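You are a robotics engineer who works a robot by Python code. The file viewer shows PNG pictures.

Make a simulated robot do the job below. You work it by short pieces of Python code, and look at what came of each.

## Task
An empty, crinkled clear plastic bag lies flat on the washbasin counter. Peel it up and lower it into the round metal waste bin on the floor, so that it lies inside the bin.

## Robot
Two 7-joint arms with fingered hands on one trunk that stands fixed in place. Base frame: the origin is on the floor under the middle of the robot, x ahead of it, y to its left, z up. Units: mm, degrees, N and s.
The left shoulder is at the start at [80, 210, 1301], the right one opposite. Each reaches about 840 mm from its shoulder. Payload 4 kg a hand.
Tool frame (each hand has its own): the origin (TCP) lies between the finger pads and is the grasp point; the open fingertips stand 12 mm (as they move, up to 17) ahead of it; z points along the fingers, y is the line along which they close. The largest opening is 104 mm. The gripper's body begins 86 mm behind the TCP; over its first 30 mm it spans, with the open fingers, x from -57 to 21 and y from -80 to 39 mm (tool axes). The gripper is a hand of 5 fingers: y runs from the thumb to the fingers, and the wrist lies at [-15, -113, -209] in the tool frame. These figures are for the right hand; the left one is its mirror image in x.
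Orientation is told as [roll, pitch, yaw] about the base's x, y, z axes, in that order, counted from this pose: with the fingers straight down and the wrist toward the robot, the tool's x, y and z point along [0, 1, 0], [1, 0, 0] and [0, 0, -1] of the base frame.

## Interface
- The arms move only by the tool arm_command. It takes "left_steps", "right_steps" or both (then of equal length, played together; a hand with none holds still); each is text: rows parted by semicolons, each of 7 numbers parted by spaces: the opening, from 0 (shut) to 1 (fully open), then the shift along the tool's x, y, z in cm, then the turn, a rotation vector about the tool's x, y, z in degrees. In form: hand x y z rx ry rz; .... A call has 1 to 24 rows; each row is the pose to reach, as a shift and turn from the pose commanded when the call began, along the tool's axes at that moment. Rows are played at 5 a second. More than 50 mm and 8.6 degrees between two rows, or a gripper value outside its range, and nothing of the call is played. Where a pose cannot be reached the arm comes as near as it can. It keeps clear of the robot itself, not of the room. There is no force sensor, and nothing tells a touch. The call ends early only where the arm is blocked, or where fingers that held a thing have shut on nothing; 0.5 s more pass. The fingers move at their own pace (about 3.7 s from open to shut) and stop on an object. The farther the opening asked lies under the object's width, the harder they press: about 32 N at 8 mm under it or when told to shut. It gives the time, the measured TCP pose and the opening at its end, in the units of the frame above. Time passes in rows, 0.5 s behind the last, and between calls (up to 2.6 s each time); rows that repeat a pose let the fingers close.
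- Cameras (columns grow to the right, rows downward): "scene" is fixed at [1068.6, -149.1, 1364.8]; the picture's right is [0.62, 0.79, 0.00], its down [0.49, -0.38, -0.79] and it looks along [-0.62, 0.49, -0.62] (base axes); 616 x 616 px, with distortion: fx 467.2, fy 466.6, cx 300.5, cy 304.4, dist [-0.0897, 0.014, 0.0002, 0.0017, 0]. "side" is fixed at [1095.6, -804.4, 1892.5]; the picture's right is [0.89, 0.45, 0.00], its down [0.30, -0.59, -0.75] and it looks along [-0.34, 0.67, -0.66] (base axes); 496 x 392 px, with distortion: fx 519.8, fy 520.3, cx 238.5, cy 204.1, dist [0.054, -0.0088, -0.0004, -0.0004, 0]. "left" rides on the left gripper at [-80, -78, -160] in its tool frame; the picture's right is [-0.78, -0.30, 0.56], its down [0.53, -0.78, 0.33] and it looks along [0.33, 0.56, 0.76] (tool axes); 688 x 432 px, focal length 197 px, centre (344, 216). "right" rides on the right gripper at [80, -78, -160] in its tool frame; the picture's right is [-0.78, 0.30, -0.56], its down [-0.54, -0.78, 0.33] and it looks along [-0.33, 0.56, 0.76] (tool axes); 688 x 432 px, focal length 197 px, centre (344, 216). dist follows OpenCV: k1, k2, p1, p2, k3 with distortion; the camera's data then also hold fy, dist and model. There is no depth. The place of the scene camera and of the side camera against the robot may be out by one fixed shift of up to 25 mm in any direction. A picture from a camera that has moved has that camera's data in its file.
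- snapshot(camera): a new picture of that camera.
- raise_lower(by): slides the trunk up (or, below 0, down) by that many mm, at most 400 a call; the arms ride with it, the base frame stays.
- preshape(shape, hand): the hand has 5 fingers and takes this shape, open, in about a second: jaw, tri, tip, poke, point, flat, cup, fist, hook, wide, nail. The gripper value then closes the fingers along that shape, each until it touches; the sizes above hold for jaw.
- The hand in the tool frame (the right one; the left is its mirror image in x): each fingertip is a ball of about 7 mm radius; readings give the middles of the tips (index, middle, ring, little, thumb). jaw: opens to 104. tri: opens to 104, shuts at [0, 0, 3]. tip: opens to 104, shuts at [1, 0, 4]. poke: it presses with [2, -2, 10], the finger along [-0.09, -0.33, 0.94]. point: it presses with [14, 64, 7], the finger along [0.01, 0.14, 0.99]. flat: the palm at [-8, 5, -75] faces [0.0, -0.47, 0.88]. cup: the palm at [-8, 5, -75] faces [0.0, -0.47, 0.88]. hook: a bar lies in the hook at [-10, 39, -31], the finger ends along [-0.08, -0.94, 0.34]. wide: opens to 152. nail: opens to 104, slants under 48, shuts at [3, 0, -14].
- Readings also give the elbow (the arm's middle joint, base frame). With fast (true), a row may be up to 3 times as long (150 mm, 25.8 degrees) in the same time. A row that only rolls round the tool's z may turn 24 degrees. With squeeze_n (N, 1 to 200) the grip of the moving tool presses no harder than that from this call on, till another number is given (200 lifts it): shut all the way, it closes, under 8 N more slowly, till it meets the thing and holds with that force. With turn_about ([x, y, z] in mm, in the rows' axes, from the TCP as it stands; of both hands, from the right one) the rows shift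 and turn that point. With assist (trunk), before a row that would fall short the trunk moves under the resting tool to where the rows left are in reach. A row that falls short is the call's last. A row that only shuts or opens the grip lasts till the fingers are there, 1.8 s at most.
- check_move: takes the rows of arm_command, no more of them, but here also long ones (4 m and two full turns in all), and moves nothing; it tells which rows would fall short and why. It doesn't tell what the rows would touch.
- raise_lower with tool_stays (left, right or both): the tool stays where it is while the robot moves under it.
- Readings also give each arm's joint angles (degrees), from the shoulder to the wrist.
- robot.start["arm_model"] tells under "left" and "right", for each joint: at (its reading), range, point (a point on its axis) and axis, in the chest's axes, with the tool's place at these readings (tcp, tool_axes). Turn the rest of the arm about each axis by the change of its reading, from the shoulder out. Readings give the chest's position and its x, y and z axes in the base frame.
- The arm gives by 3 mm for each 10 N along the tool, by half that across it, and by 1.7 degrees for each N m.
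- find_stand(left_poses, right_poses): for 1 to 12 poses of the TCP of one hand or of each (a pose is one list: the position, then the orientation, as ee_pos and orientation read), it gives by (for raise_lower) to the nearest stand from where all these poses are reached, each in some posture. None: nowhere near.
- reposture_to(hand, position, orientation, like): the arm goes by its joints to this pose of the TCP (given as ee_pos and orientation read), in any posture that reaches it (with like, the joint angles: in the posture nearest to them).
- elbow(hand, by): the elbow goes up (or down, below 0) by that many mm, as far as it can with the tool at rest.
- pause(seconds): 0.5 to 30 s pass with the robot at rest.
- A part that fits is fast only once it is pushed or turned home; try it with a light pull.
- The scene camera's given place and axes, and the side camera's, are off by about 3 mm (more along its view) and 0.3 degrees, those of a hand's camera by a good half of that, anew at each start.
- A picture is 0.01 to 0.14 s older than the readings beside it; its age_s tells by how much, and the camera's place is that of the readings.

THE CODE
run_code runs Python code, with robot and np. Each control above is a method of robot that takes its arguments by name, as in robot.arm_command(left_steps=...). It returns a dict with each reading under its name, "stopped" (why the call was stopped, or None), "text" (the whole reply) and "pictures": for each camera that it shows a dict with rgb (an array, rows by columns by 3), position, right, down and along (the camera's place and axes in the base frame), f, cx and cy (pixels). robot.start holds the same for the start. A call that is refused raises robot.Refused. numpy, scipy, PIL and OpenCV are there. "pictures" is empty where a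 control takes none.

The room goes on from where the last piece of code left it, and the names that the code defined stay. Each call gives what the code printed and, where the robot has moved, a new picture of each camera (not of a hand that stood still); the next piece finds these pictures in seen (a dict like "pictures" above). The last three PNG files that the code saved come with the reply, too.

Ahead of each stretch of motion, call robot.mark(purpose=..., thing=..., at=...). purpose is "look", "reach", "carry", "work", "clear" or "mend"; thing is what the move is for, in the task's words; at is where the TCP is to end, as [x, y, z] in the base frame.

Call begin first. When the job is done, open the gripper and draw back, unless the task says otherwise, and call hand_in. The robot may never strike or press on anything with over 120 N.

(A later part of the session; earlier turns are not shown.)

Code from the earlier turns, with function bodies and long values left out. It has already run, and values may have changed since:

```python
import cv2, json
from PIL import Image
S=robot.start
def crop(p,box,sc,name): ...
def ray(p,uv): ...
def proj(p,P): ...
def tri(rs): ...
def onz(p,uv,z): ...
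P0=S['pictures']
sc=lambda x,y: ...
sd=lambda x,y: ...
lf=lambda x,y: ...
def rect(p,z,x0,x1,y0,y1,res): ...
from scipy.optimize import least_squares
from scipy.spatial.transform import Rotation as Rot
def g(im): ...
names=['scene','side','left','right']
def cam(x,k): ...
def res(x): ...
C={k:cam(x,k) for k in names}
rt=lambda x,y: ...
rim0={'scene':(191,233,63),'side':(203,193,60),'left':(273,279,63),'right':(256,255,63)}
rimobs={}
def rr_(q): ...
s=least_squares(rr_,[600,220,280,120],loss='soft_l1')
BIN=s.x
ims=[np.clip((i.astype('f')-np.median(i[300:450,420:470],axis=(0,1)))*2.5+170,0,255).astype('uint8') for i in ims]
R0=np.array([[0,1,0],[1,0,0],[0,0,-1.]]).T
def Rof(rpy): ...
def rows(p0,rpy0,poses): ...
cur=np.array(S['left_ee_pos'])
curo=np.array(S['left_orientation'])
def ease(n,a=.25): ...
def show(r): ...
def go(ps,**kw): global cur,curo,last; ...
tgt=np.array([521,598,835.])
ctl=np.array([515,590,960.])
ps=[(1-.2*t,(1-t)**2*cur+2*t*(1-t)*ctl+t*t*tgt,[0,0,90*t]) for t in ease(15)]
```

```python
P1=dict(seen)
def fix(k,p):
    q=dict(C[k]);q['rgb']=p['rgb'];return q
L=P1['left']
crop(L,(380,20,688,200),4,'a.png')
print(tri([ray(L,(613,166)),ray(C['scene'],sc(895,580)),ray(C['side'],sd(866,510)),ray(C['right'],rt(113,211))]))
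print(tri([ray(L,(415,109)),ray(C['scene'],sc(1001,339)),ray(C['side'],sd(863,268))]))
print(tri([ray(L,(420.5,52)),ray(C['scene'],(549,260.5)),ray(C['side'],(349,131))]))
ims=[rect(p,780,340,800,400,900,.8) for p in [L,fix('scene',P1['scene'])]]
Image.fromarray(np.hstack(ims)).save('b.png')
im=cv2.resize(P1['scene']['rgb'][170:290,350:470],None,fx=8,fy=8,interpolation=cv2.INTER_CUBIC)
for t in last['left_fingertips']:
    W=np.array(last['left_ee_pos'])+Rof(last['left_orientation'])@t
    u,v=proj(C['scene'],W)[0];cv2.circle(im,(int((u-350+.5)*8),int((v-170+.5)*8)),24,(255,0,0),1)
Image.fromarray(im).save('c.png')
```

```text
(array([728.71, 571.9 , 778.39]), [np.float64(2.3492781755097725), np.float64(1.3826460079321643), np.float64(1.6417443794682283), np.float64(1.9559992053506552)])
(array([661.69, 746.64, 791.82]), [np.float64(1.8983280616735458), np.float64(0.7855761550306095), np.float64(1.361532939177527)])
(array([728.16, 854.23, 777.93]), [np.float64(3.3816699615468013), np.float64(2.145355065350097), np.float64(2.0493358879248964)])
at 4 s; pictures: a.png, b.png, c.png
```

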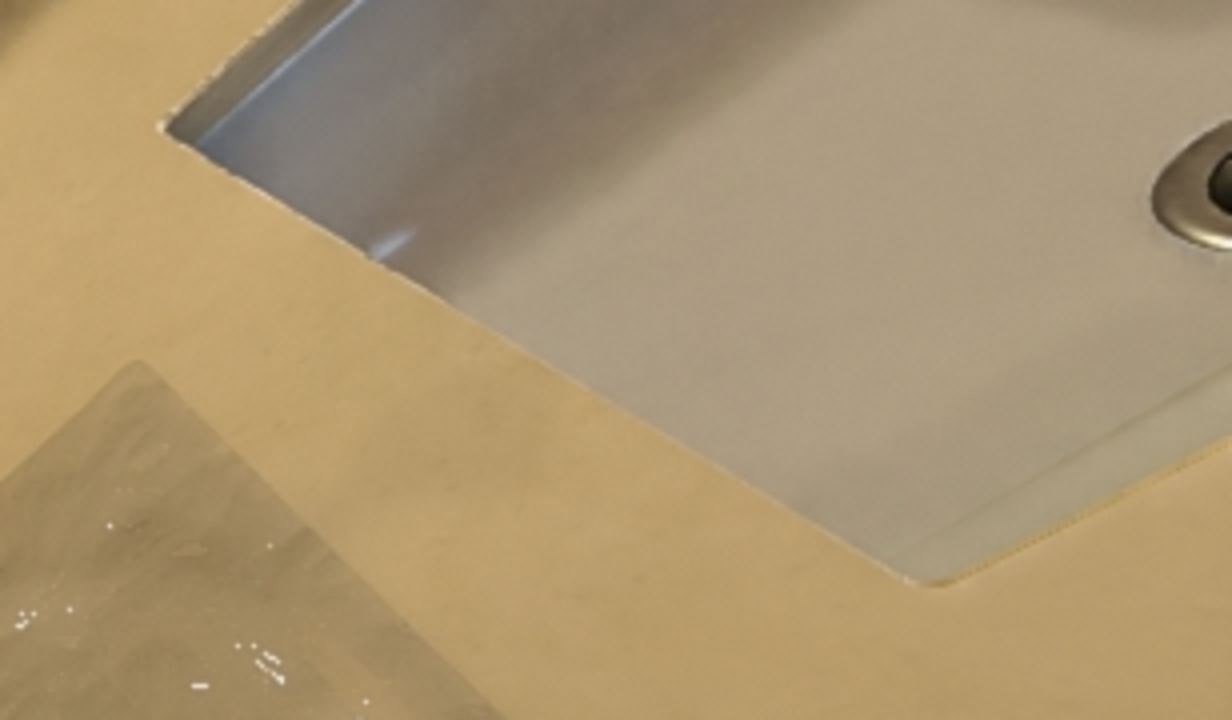

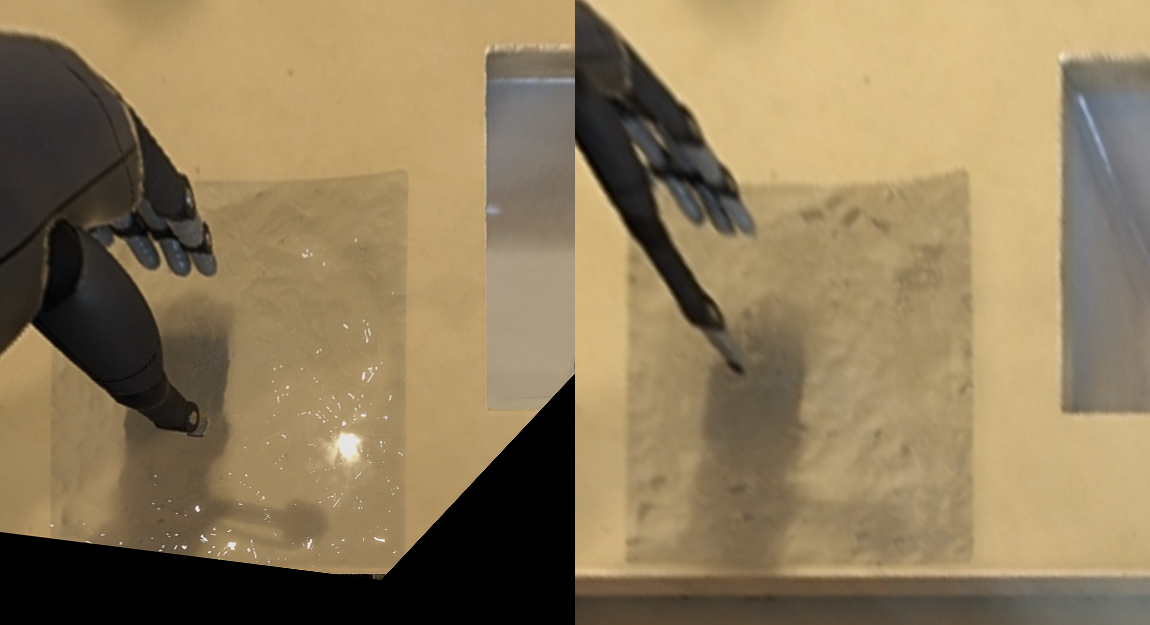

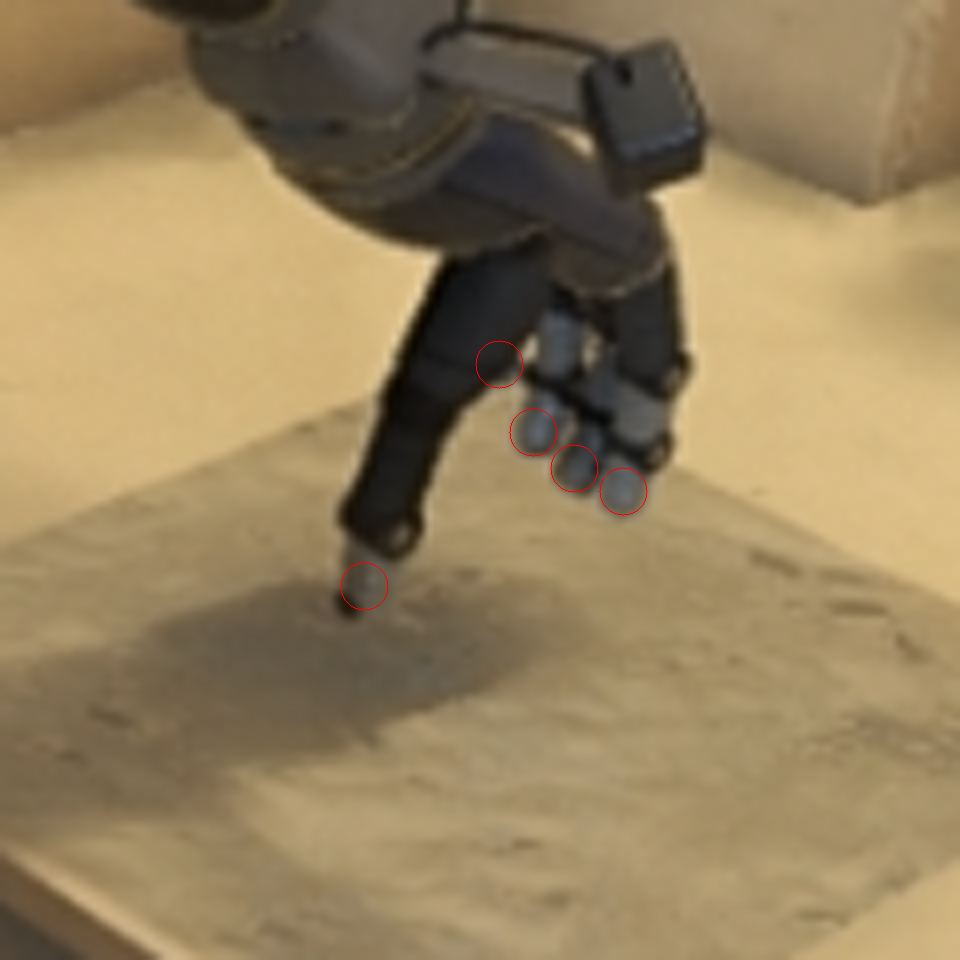

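```python
r=robot.raise_lower(by=-33);show(r)
cur=cur+[0,0,-33]
tgt=np.array([521,598,789.5])
r=go([(.8,cur+(tgt-cur)*t,[0,0,90]) for t in [.4,.75,1]])
```

```text
stopped None
time_s 5.2
left_ee_pos [518.5, 597.4, 804.4]
left_orientation [0.0, 0.0, 89.8]
left_width 84.4
left_fingertips [[-6.6, 49.1, 3.7], [10.8, 48.5, 3.9], [26.7, 48.5, -0.5], [43.5, 49.8, -14.8], [-0.1, -49.2, 3.7]]
left_joint angles [38.2, 46.9, -16.2, 33.7, -23.7, -64.2, 72.2]
left_elbow [238.2, 340.0, 1049.2]
right_ee_pos [551.8, 16.0, 1067.8]
chest position [3.3, 0.9, 1268.5]
stopped None
time_s 6.2
left_ee_pos [519.9, 597.5, 794.9]
left_orientation [-0.1, -0.5, 89.8]
left_width 83.9
left_fingertips [[-6.6, 49.1, 3.7], [11.3, 48.4, 3.0], [26.7, 48.5, -0.5], [43.5, 49.8, -14.8], [1.7, -49.4, 2.9]]
left_joint angles [37.6, 47.6, -16.5, 30.5, -24.4, -62.1, 74.0]
left_elbow [241.6, 341.4, 1051.5]
right_ee_pos [552.4, 16.4, 1066.9]
chest position [1.6, 1.2, 1268.3]
at 6 s; pictures: scene, right, left, side
```

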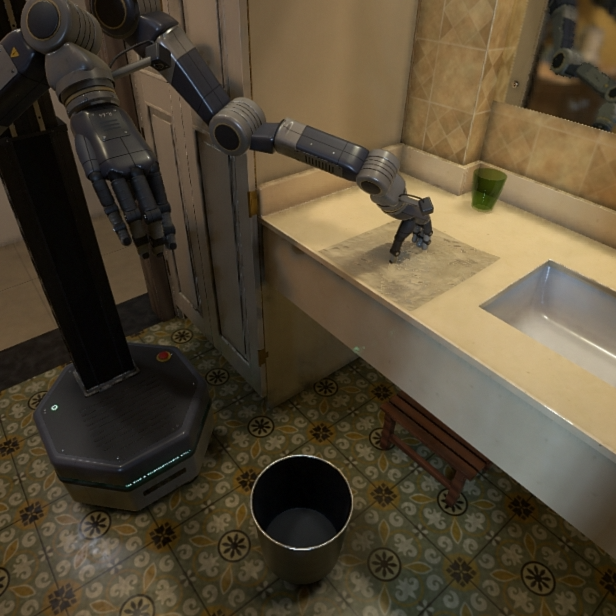

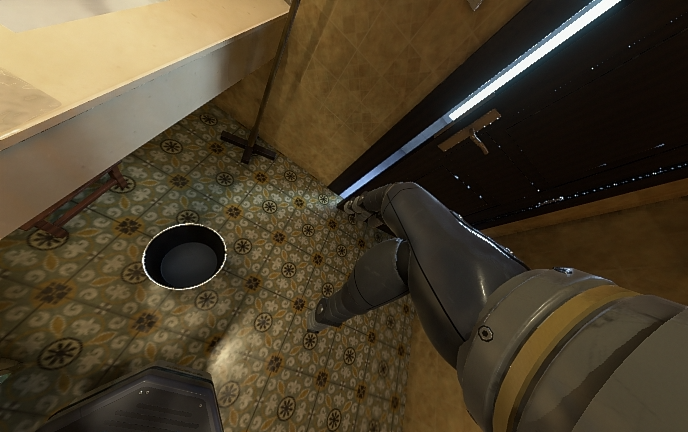

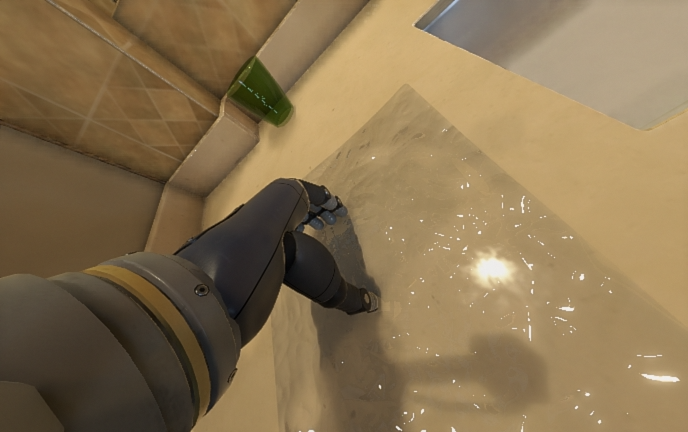

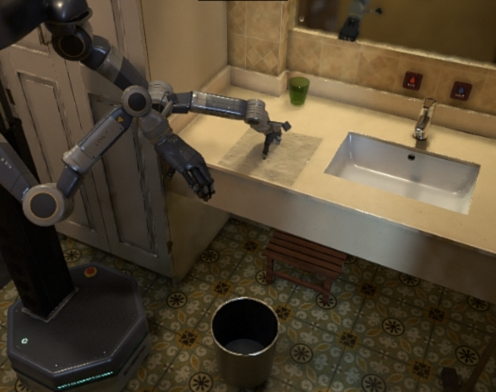

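```python
robot.mark(purpose='reach',thing='clear plastic bag',at=[521,598,792])
r=go([(0,cur,curo)]*3)
crop(robot.snapshot(camera='left')['pictures']['left'],(250,150,450,350),5,'a.png')
crop(robot.snapshot(camera='scene')['pictures']['scene'],(300,180,520,330),5,'b.png')
```

```text
stopped None
time_s 11.2
left_ee_pos [520.9, 598.3, 795.9]
left_orientation [-0.2, -0.2, 89.7]
left_width 0.0
left_fingertips [[-7.0, 1.0, 4.1], [9.7, 2.5, 4.2], [27.1, -1.1, -0.5], [42.2, 2.2, -12.3], [0.0, -10.3, 4.0]]
left_joint angles [37.6, 47.7, -16.3, 30.6, -24.2, -62.1, 73.6]
left_elbow [241.6, 341.4, 1051.5]
right_ee_pos [552.4, 16.4, 1067.1]
chest position [1.4, 1.2, 1268.2]
at 12 s; pictures: scene, left, side, a.png, b.png
```

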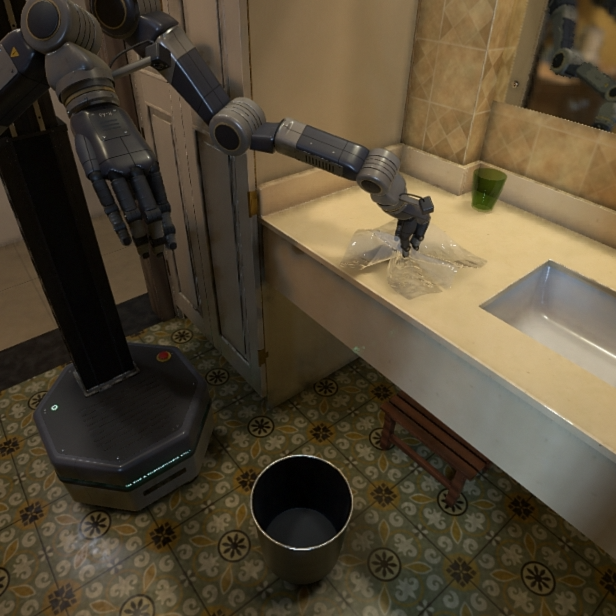

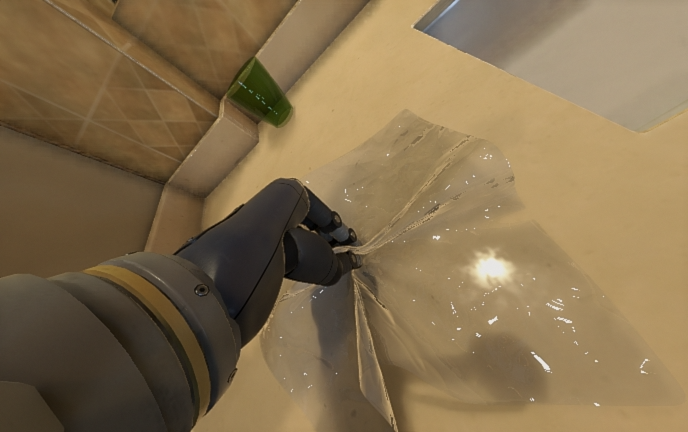

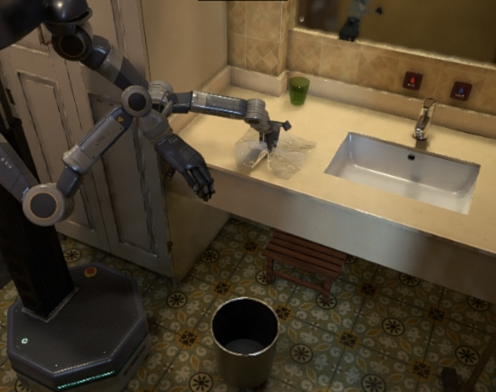

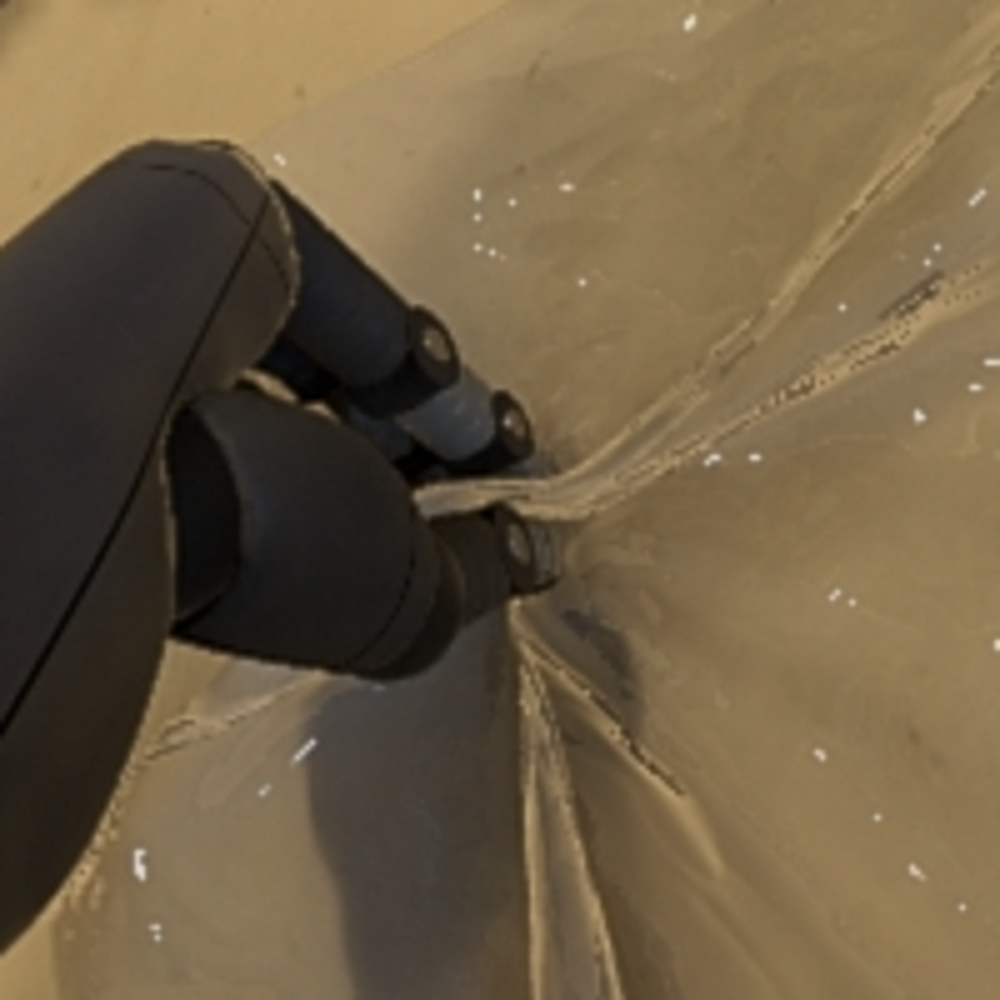

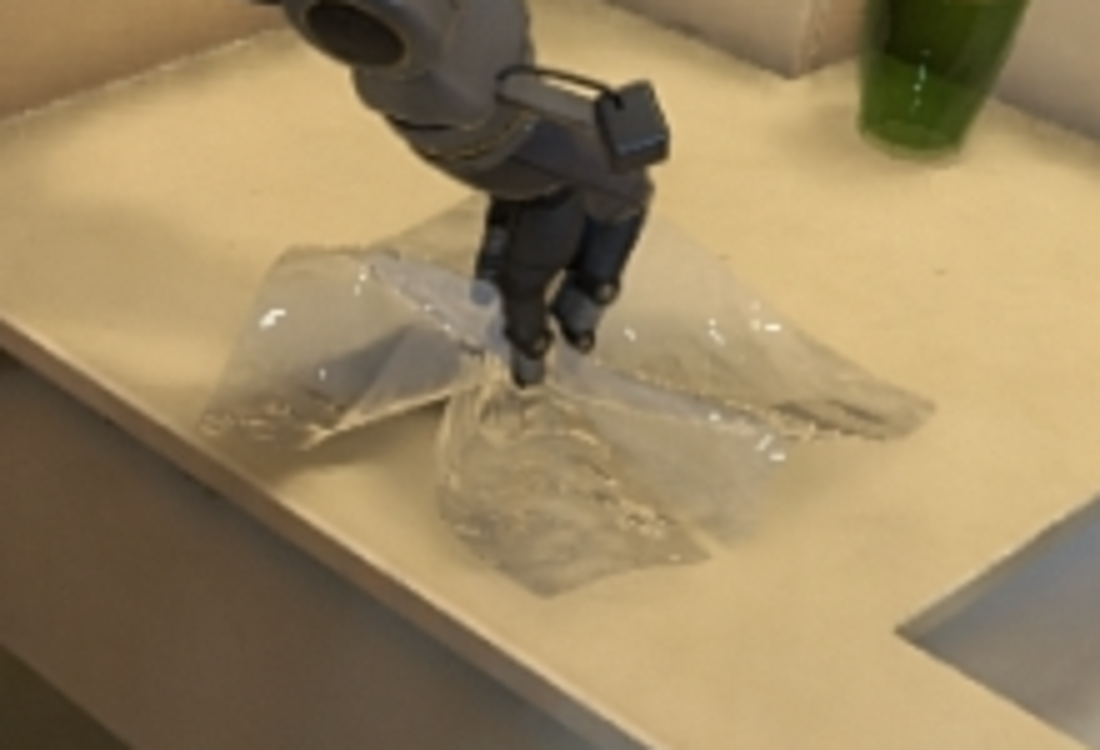

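```python
robot.mark(purpose='carry',thing='clear plastic bag',at=[604,231,200])
tgt=np.array([527,570,990.]);ctl=np.array([521,598,920.])
ps=[(0,(1-t)**2*cur+2*t*(1-t)*ctl+t*t*tgt,[0,0,90-10*t**3]) for t in ease(12,.35)]
r=go(ps)
crop(robot.snapshot(camera='scene')['pictures']['scene'],(290,60,560,330),4,'b.png')
```

```text
stopped None
time_s 14.4
left_ee_pos [524.3, 569.5, 990.9]
left_orientation [0.0, -0.1, 79.9]
left_width 0.0
left_fingertips [[-7.6, 0.2, 2.9], [10.8, 3.3, 4.7], [27.1, 2.5, 0.2], [42.2, 6.3, -12.1], [1.8, -1.0, -1.8]]
left_joint angles [39.8, 50.1, -15.5, 66.0, -16.9, -91.0, 48.7]
left_elbow [242.9, 354.3, 1058.6]
right_ee_pos [552.7, 16.9, 1066.7]
chest position [4.3, 2.1, 1267.8]
at 14 s; pictures: scene, left, side, b.png
```

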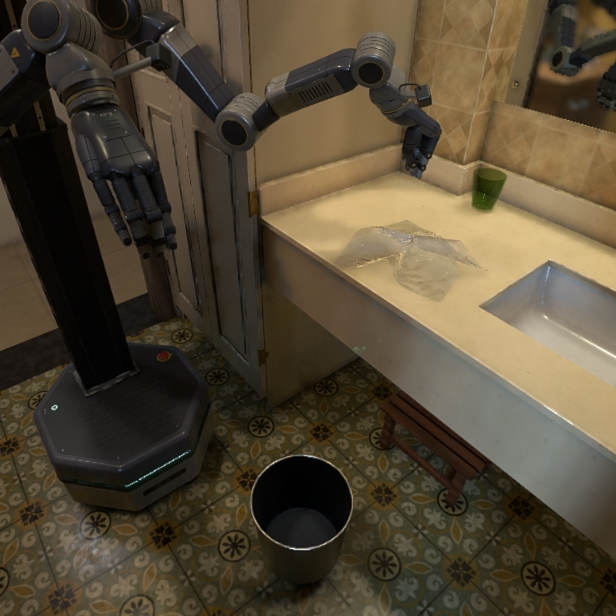

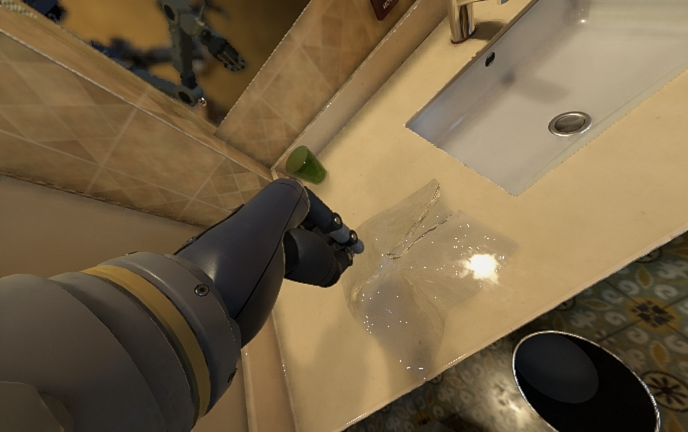

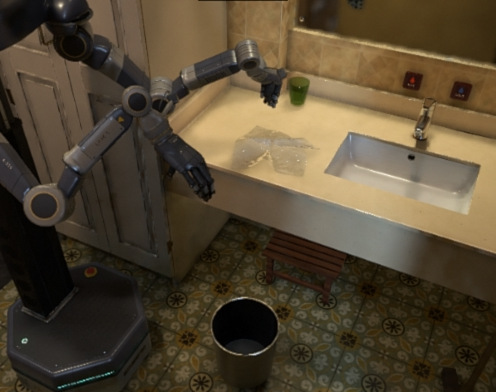

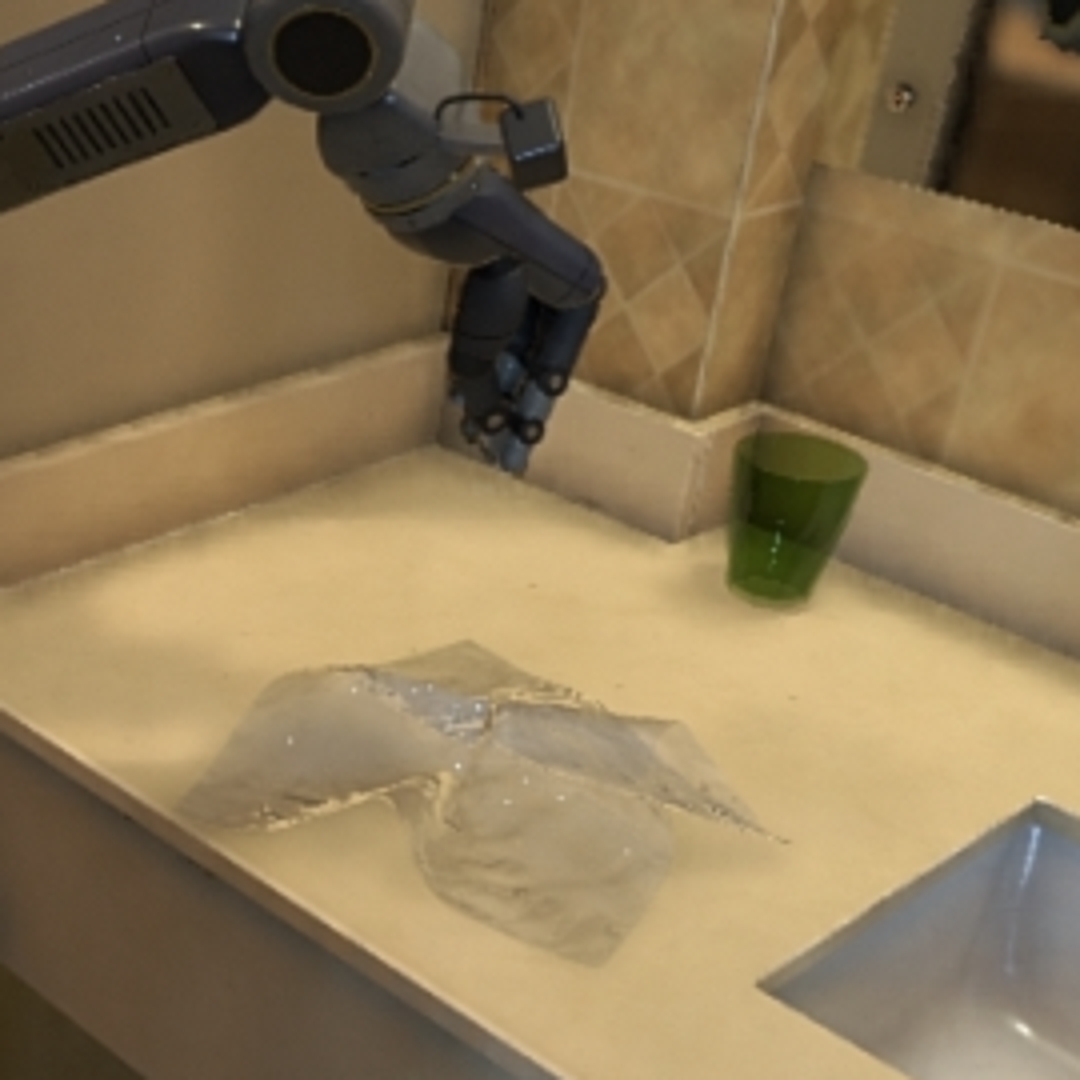

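```python
P2={k:robot.snapshot(camera=k)['pictures'][k] for k in names}
def avg(k,n=6):
    ps=[robot.snapshot(camera=k)['pictures'][k] for _ in range(n)]
    p=dict(ps[-1]);p['rgb']=np.mean([q['rgb'] for q in ps],0).astype('uint8')
    return fix(k,p) if k in('scene','side') else p
def crop2(p,box,s,name,gain=2.0):
    a=p['rgb'][box[1]:box[3],box[0]:box[2]].astype('f');m=np.median(a,axis=(0,1))
    a=np.clip((a-m)*gain+[150,140,120],0,255).astype('uint8')
    a=cv2.resize(a,None,fx=s,fy=s,interpolation=cv2.INTER_CUBIC)
    if name: Image.fromarray(a).save(name)
    return a
P2={k:avg(k,3) for k in ['scene','side','left']}
crop2(P2['left'],(320,165,540,395),5,'a.png',2.5)
crop2(P2['scene'],(325,205,500,315),7,'b.png')
crop2(P2['side'],(220,112,330,187),10,'c.png')
```

```text
at 14 s; pictures: a.png, b.png, c.png
```

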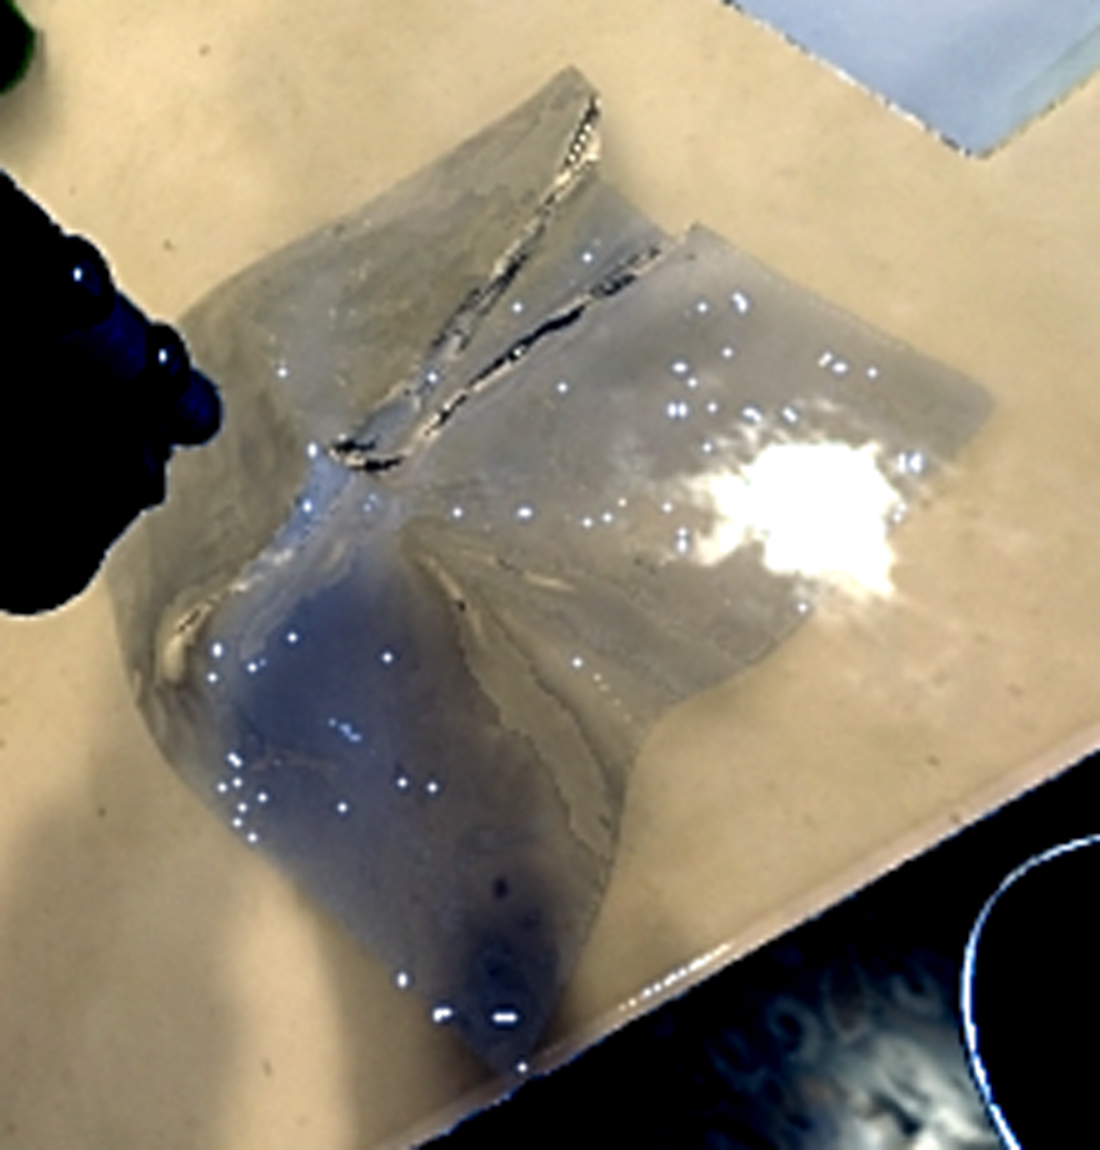

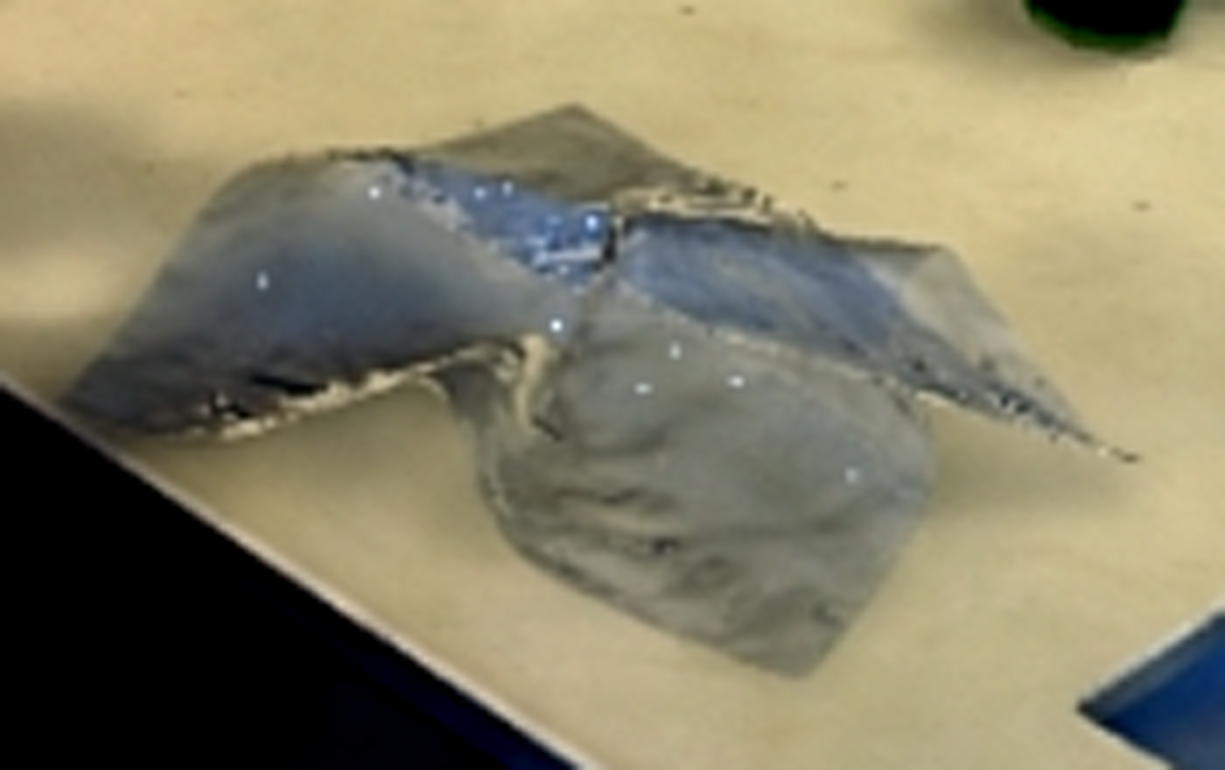

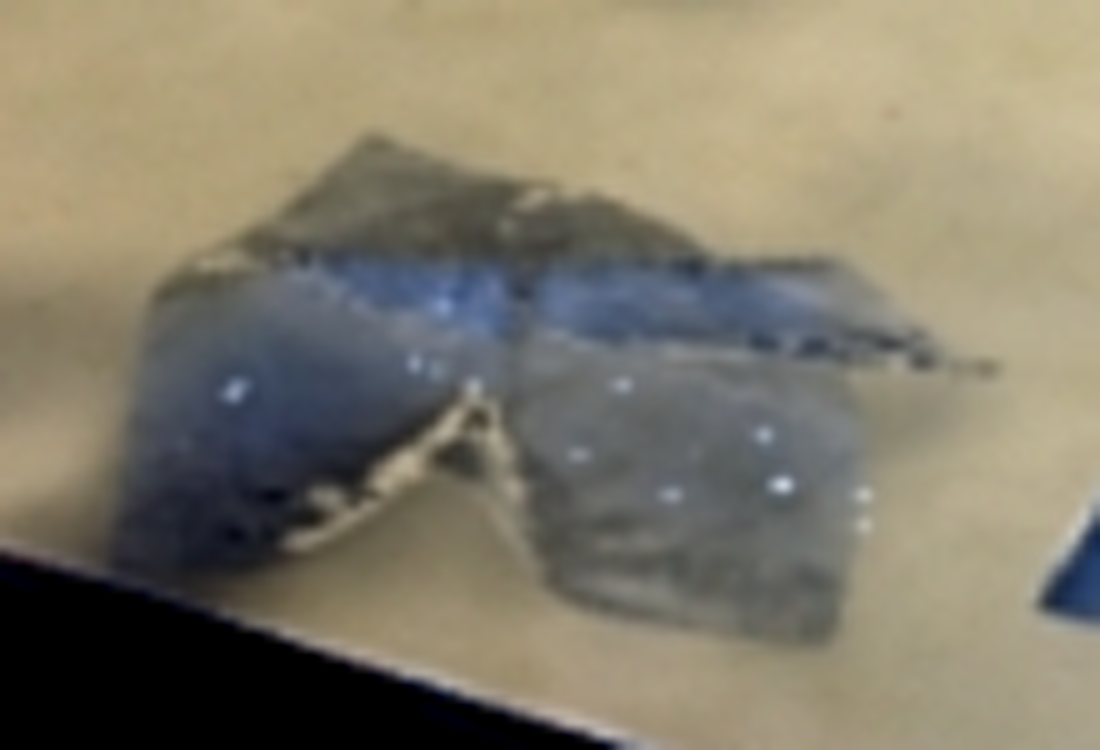

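```python
l2=lambda x,y:ray(P2['left'],(320+(x+.5)/5-.5,165+(y+.5)/5-.5))
s2=lambda x,y:ray(P2['scene'],(325+(x+.5)/7-.5,205+(y+.5)/7-.5))
d2=lambda x,y:ray(P2['side'],(220+(x+.5)/10-.5,112+(y+.5)/10-.5))
for n,rs in {'peak':[l2(333,448),s2(620,215),d2(520,265)],
 'peakfoot':[l2(400,465),s2(607,275),d2(520,330)],
 'A':[l2(520,1085),s2(55,405),d2(105,570)],
 'D':[l2(995,400),s2(808,678),d2(835,645)],
 'tipE':[l2(695,225),s2(1138,460),d2(1000,368)],
 'tipE2':[l2(572,66),s2(1138,460),d2(1000,368)],
 'F':[l2(572,66),s2(945,245),d2(838,258)],
 'F2':[l2(695,225),s2(945,245),d2(838,258)],
 'F3':[l2(598,100),s2(945,245),d2(838,258)],
 'B':[s2(575,103),d2(372,133)],
 'Lridge':[l2(165,680),s2(370,152),d2(240,250)],
 'front':[l2(640,735),s2(430,380),d2(450,470)],
 'front2':[l2(410,530),s2(540,338),d2(480,395)],
 }.items():
    X,e=tri(rs);print(n,X,np.array(e))
```

```text
peak [518.61 609.49 828.77] [3.2  0.5  2.81]
peakfoot [529.21 593.63 816.04] [5.9  1.18 5.41]
A [442.46 440.9  782.93] [4.16 1.23 3.68]
D [676.79 515.66 783.97] [1.04 0.77 1.54]
tipE [681.22 617.93 821.34] [32.13 20.21 13.33]
tipE2 [673.94 681.8  790.22] [3.59 1.69 2.01]
F [639.68 615.38 875.58] [23.15 10.51 12.73]
F2 [645.06 575.73 889.54] [4.75 5.91 2.65]
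F3 [640.69 607.29 877.62] [16.57  6.87  9.72]
B [403.06 728.22 781.74] [0.23 0.23]
Lridge [419.01 590.75 815.39] [3.51 6.8  3.71]
front [543.5  494.73 824.12] [0.78 1.16 1.78]
front2 [516.19 582.89 790.61] [3.12 1.32 2.17]
at 14 s; pictures: none, as the robot has not moved
```

```python
robot.mark(purpose='mend',thing='clear plastic bag',at=[519,607,796])
r=robot.preshape(shape='tip',hand='left');show(r)
```

```text
stopped None
time_s 15.3
left_ee_pos [524.3, 569.5, 990.8]
left_orientation [0.1, 0.0, 79.9]
left_width 95.5
left_fingertips [[-3.3, 56.1, 3.2], [9.9, -4.3, -43.9], [24.1, -9.7, -52.3], [36.1, -9.1, -57.1], [3.7, -58.2, -0.2]]
left_joint angles [39.8, 50.1, -15.5, 65.9, -16.9, -91.0, 48.8]
left_elbow [242.9, 354.3, 1058.6]
right_ee_pos [551.9, 16.3, 1067.3]
chest position [4.3, 2.2, 1267.8]
at 15 s; pictures: scene, left, side
```

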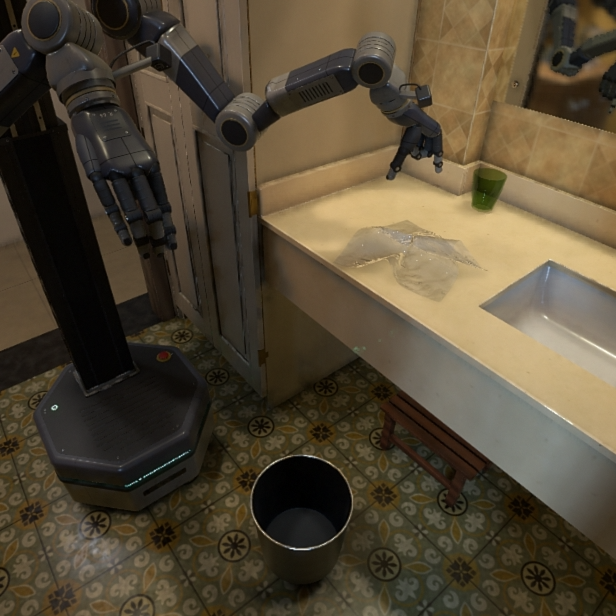

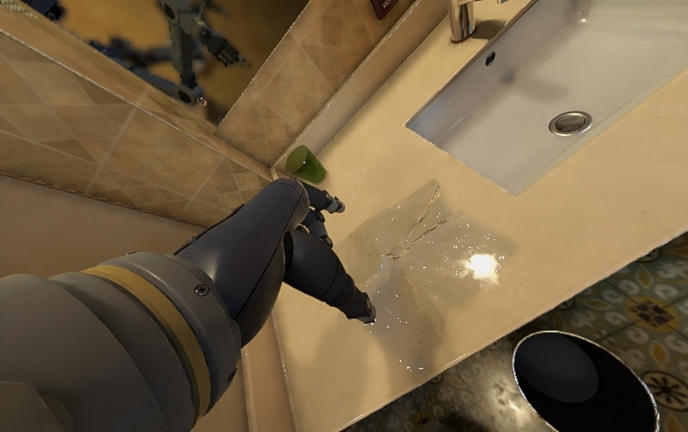

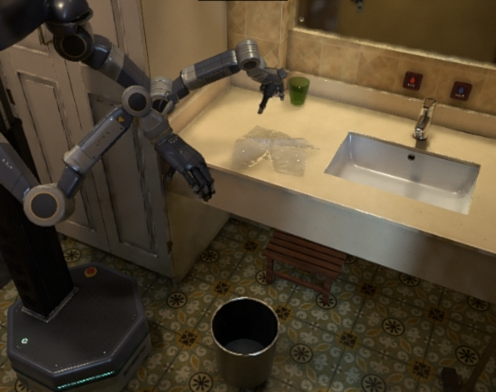

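```python
cur=np.array([524.5,569.8,991.]);curo=np.array([0,0,80.])
tgt=np.array([518,606,796.]);ctl=np.array([518,606,920.])
ps=[(.8,(1-t)**2*cur+2*t*(1-t)*ctl+t*t*tgt,[0,0,80+12*(1-(1-t)**2)]) for t in ease(10,.35)]
r=go(ps)
crop2(avg('left',2),(250,120,560,400),4,'a.png',1.5)
crop2(avg('scene',2),(325,190,500,315),7,'b.png',1.5);
```

```text
stopped None
time_s 18.8
left_ee_pos [518.4, 606.5, 795.6]
left_orientation [0.1, 0.0, 92.1]
left_width 83.2
left_fingertips [[0.3, 47.7, 4.4], [9.0, -4.3, -46.7], [24.9, -7.9, -54.7], [36.3, -8.6, -62.4], [0.8, -51.3, 3.0]]
left_joint angles [37.4, 49.4, -14.5, 28.0, -25.4, -62.4, 75.0]
left_elbow [246.9, 346.1, 1056.9]
right_ee_pos [552.1, 16.4, 1067.1]
chest position [4.4, 2.2, 1267.7]
at 19 s; pictures: scene, left, side, a.png, b.png
```

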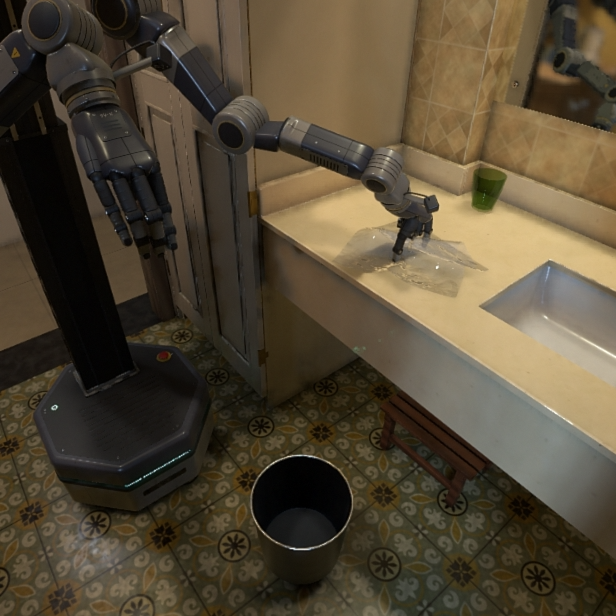

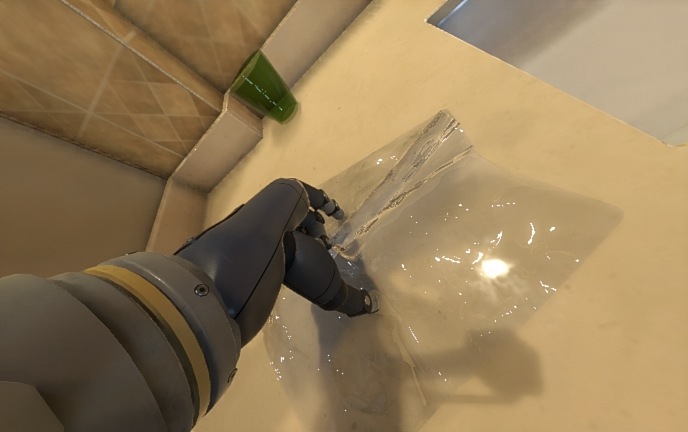

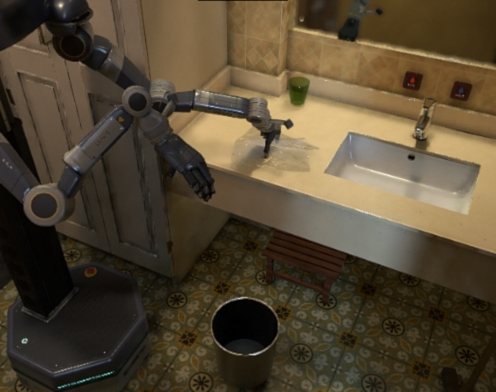

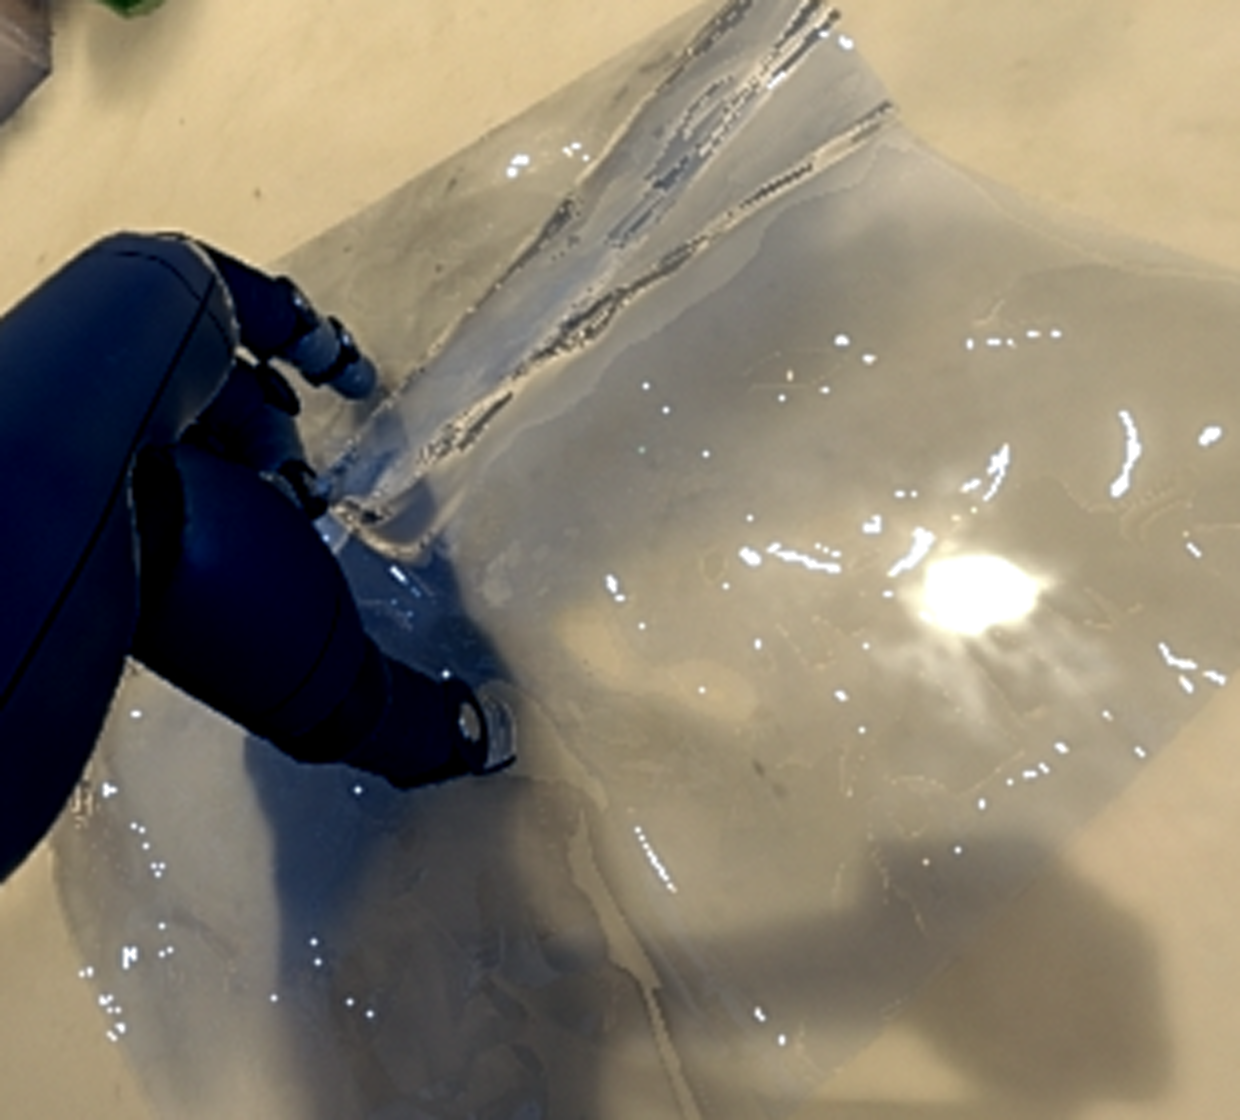

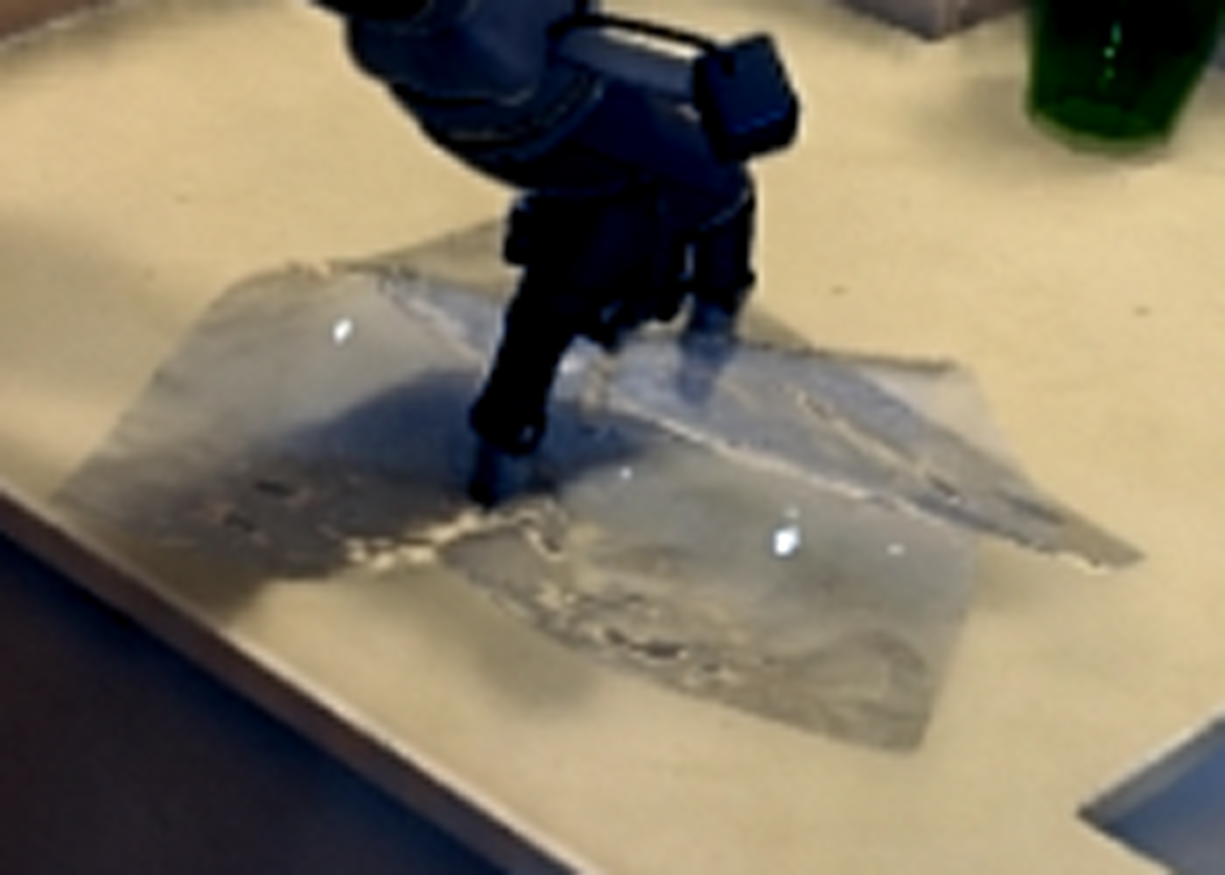

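```python
r=go([(0,cur,curo)]*2,squeeze_n=8)
q=robot.snapshot(camera='left');print(q['text'])
crop2(avg('left',2),(270,170,450,350),6,'a.png',1.3)
crop2(avg('scene',2),(325,190,500,315),7,'b.png',1.3);
```

```text
stopped None
time_s 23.5
left_ee_pos [518.3, 606.7, 795.7]
left_orientation [0.1, 0.0, 92.2]
left_width 3.9
left_fingertips [[-1.7, -1.1, 3.8], [9.3, -4.5, -53.7], [24.8, -7.1, -60.7], [35.6, -8.0, -67.5], [0.0, -14.8, 3.1]]
left_joint angles [37.4, 49.4, -14.6, 27.8, -25.5, -62.3, 75.1]
left_elbow [246.9, 346.1, 1056.9]
right_ee_pos [551.8, 16.3, 1067.4]
chest position [4.1, 2.1, 1267.8]
taken
at 24 s; pictures: scene, left, side, a.png, b.png
```

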